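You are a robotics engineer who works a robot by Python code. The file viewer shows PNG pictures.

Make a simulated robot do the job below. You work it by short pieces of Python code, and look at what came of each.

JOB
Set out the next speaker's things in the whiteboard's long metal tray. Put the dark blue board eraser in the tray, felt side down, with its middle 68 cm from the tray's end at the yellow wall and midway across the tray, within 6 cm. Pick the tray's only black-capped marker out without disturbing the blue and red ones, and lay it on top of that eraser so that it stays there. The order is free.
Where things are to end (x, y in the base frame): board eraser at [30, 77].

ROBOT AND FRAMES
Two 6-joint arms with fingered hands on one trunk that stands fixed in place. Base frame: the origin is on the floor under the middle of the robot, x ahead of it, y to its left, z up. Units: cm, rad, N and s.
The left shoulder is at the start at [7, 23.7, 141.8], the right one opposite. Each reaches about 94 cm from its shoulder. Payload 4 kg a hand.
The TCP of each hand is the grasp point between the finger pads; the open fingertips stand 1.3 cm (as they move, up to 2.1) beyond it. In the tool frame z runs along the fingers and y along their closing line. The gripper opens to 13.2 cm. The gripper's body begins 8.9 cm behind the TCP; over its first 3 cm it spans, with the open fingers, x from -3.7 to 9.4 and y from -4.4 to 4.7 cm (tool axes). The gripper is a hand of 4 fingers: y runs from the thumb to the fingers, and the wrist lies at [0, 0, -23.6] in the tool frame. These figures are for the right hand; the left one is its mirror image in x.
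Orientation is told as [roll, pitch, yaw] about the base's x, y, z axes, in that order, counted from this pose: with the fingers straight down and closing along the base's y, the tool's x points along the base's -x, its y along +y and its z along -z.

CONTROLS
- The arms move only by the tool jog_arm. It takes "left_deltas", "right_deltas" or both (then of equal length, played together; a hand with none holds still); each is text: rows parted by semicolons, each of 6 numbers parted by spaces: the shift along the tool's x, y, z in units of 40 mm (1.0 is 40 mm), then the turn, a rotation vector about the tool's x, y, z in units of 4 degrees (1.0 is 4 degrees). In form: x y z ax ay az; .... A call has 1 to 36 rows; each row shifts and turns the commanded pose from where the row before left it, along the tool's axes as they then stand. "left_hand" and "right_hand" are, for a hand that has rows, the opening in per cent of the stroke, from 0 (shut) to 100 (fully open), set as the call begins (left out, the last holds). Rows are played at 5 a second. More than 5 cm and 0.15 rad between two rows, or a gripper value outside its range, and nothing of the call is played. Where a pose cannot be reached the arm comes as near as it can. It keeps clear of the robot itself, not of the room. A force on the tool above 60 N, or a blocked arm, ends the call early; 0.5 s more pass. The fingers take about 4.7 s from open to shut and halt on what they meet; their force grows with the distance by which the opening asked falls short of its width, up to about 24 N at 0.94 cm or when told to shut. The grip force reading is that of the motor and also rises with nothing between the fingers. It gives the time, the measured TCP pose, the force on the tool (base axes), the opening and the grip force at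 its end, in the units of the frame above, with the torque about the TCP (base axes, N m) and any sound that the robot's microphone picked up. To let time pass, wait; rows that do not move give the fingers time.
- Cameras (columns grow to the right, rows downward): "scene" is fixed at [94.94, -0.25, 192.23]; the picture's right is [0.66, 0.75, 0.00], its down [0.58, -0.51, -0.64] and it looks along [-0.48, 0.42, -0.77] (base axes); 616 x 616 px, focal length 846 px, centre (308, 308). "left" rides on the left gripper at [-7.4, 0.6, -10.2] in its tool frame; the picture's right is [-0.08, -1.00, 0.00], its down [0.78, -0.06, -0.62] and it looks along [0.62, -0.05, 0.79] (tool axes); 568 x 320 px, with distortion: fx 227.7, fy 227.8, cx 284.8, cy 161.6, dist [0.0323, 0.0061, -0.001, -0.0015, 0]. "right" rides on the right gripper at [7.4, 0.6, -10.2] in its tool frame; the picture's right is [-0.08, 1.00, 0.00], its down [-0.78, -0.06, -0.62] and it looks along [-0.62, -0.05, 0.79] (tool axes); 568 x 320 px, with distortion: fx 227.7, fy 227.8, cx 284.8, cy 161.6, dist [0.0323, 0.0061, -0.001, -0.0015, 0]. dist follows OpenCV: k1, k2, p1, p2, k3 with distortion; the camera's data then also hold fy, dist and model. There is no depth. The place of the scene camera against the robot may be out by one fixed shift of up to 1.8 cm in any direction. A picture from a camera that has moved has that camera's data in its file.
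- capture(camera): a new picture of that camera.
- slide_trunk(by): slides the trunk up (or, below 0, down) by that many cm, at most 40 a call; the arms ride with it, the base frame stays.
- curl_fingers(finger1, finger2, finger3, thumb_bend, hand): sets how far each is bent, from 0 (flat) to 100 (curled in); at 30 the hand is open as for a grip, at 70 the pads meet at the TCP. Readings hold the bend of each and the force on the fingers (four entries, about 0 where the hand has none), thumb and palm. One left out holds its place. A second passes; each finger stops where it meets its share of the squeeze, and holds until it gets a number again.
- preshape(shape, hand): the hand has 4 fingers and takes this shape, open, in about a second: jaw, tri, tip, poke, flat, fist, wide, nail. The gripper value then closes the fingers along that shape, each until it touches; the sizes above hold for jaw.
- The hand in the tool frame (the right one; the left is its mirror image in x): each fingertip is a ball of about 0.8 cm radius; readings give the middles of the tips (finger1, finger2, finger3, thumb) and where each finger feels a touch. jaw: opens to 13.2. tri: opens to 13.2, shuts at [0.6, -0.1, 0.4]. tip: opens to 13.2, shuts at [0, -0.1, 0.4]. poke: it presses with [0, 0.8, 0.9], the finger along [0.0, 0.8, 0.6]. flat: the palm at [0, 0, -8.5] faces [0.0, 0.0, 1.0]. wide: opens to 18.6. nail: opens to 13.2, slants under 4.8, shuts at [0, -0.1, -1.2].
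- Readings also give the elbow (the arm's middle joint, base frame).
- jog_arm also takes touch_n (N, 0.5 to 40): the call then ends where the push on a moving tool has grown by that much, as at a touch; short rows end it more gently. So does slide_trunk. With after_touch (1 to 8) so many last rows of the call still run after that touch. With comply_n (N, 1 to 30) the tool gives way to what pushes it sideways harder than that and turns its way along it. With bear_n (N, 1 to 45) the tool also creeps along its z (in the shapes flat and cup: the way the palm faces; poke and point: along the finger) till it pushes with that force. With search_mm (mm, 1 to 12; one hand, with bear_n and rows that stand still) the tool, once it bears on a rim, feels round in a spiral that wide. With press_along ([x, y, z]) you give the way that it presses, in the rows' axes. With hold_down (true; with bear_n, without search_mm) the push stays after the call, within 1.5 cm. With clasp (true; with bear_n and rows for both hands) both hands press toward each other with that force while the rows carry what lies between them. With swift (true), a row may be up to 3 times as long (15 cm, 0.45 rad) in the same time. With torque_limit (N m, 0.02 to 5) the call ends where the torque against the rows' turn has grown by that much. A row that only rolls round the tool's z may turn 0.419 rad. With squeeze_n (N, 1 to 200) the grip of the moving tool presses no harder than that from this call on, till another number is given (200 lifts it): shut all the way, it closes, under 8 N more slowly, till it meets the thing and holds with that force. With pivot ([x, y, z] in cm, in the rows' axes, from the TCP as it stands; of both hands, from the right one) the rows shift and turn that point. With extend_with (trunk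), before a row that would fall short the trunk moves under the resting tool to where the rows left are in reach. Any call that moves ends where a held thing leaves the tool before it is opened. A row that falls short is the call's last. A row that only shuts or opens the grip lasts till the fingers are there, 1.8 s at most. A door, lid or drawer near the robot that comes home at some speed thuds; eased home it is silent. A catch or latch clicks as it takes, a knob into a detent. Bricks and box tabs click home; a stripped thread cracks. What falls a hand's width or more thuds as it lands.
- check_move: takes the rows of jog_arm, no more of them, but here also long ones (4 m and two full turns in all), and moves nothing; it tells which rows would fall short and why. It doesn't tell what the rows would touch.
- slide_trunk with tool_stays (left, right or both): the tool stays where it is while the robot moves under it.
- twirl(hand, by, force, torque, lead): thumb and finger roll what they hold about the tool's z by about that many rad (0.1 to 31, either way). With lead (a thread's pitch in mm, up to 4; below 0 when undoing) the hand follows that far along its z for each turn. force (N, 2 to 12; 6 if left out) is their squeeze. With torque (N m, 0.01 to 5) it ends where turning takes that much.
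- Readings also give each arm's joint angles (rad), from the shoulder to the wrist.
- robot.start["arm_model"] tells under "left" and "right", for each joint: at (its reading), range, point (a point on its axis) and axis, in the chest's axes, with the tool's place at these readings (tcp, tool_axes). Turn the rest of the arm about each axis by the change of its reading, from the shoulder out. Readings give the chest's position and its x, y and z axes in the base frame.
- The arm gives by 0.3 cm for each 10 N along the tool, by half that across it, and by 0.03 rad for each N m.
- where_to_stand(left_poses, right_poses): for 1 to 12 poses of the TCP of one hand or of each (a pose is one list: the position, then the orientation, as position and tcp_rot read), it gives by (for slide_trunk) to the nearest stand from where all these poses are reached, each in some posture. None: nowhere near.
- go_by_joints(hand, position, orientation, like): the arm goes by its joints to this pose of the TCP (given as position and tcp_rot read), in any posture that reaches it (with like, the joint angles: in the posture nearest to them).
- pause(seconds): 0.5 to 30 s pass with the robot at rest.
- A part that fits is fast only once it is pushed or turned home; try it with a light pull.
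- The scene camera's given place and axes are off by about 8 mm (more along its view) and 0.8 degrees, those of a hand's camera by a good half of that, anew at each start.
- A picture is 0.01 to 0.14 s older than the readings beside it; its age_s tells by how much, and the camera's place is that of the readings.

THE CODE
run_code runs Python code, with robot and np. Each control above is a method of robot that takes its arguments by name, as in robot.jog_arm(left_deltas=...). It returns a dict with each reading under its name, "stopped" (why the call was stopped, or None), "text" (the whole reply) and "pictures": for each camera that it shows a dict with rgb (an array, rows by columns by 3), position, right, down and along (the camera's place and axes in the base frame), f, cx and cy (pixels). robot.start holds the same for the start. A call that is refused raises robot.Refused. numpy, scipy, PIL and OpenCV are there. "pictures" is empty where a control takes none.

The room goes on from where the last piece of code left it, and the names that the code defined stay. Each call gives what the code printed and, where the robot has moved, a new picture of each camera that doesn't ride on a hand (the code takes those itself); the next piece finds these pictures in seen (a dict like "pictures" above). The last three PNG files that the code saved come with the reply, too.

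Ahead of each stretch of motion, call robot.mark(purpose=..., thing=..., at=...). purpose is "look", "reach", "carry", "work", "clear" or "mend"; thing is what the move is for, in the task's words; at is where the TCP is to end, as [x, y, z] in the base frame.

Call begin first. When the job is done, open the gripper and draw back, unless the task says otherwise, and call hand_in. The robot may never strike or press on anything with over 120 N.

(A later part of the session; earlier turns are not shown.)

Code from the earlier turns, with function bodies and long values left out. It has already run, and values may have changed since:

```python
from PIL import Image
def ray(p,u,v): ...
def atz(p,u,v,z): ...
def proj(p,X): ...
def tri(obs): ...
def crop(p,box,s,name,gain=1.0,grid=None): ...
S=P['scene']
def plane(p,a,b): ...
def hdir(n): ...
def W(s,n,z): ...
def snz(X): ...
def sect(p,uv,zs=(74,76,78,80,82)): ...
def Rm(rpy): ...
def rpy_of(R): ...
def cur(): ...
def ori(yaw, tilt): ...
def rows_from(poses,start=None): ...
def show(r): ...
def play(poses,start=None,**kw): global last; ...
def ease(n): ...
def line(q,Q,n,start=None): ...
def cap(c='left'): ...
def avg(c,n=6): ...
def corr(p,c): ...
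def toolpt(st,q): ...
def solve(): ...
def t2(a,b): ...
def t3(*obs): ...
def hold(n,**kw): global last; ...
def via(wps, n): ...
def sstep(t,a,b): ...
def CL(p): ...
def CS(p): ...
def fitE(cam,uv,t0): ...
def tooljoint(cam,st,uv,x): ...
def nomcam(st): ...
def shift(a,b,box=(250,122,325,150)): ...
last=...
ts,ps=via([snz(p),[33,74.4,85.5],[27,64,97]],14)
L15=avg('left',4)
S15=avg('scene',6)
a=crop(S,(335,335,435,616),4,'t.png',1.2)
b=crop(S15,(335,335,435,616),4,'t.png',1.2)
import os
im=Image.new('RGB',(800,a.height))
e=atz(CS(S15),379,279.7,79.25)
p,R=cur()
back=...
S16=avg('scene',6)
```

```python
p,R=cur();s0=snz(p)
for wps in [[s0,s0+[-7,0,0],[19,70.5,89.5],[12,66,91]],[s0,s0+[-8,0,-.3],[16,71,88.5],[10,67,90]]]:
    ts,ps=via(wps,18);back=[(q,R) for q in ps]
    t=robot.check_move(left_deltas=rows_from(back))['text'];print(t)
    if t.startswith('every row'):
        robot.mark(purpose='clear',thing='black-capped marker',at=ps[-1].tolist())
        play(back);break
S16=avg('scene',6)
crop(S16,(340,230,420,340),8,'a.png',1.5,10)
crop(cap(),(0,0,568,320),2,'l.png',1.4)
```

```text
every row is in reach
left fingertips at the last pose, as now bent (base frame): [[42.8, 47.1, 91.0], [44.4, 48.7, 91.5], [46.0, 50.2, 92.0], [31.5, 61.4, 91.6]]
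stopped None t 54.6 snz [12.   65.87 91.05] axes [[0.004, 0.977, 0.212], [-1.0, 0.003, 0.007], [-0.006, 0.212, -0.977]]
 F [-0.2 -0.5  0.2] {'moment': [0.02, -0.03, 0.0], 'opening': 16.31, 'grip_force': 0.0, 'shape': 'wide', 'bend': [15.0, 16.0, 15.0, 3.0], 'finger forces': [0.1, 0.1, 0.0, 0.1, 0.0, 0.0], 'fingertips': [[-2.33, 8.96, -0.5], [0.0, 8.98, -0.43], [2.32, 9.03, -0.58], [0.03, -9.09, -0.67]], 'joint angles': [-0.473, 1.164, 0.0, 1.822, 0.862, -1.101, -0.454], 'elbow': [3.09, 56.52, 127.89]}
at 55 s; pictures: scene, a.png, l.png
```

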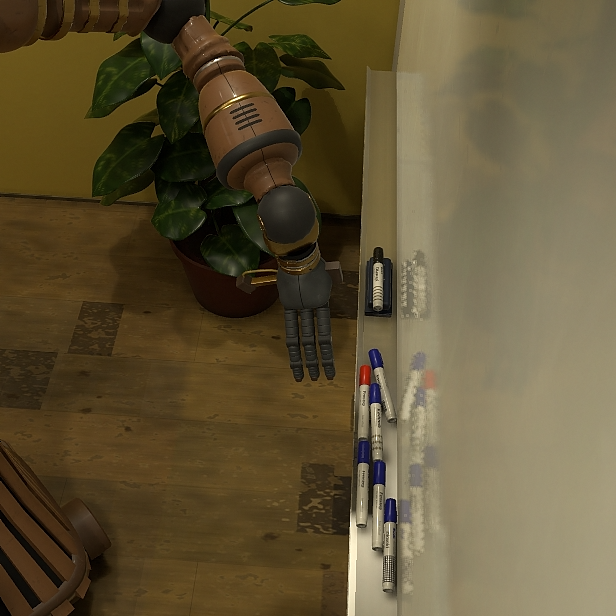

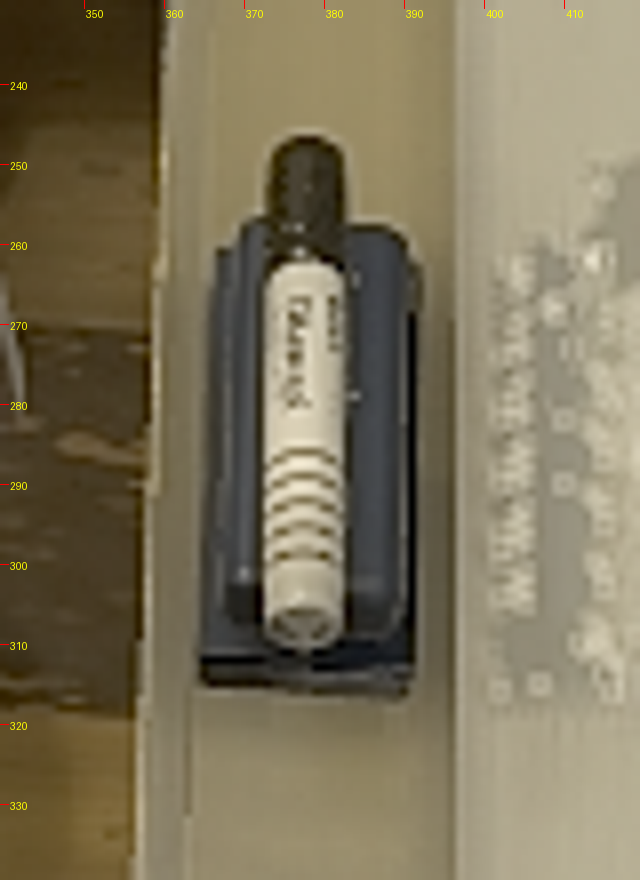

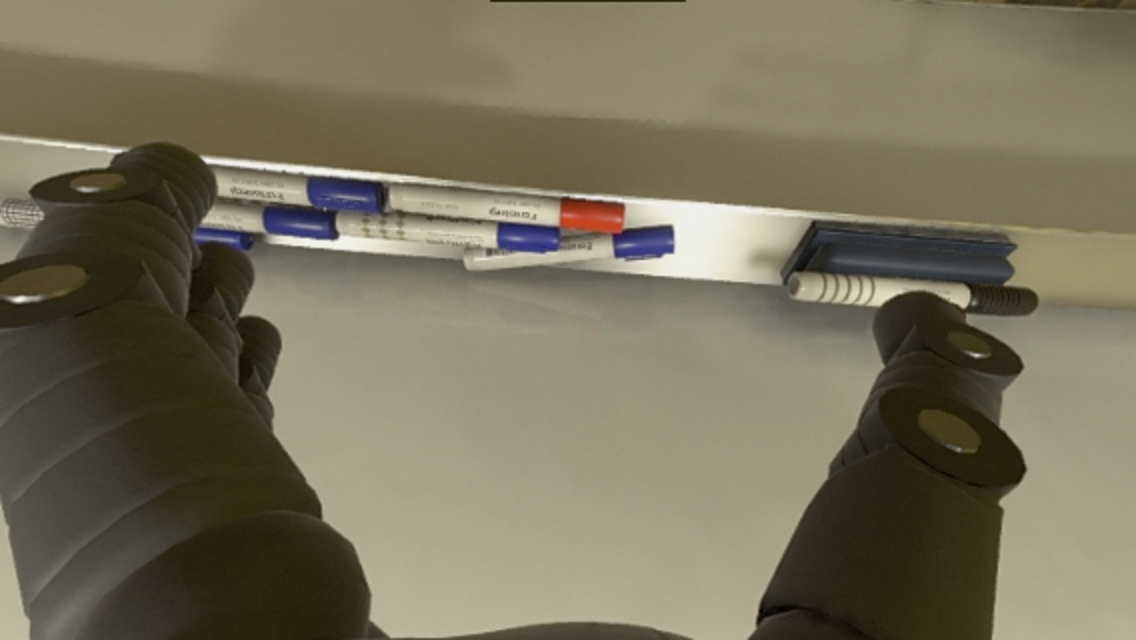

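Request:
hand_in()

```text
Handed in.
```

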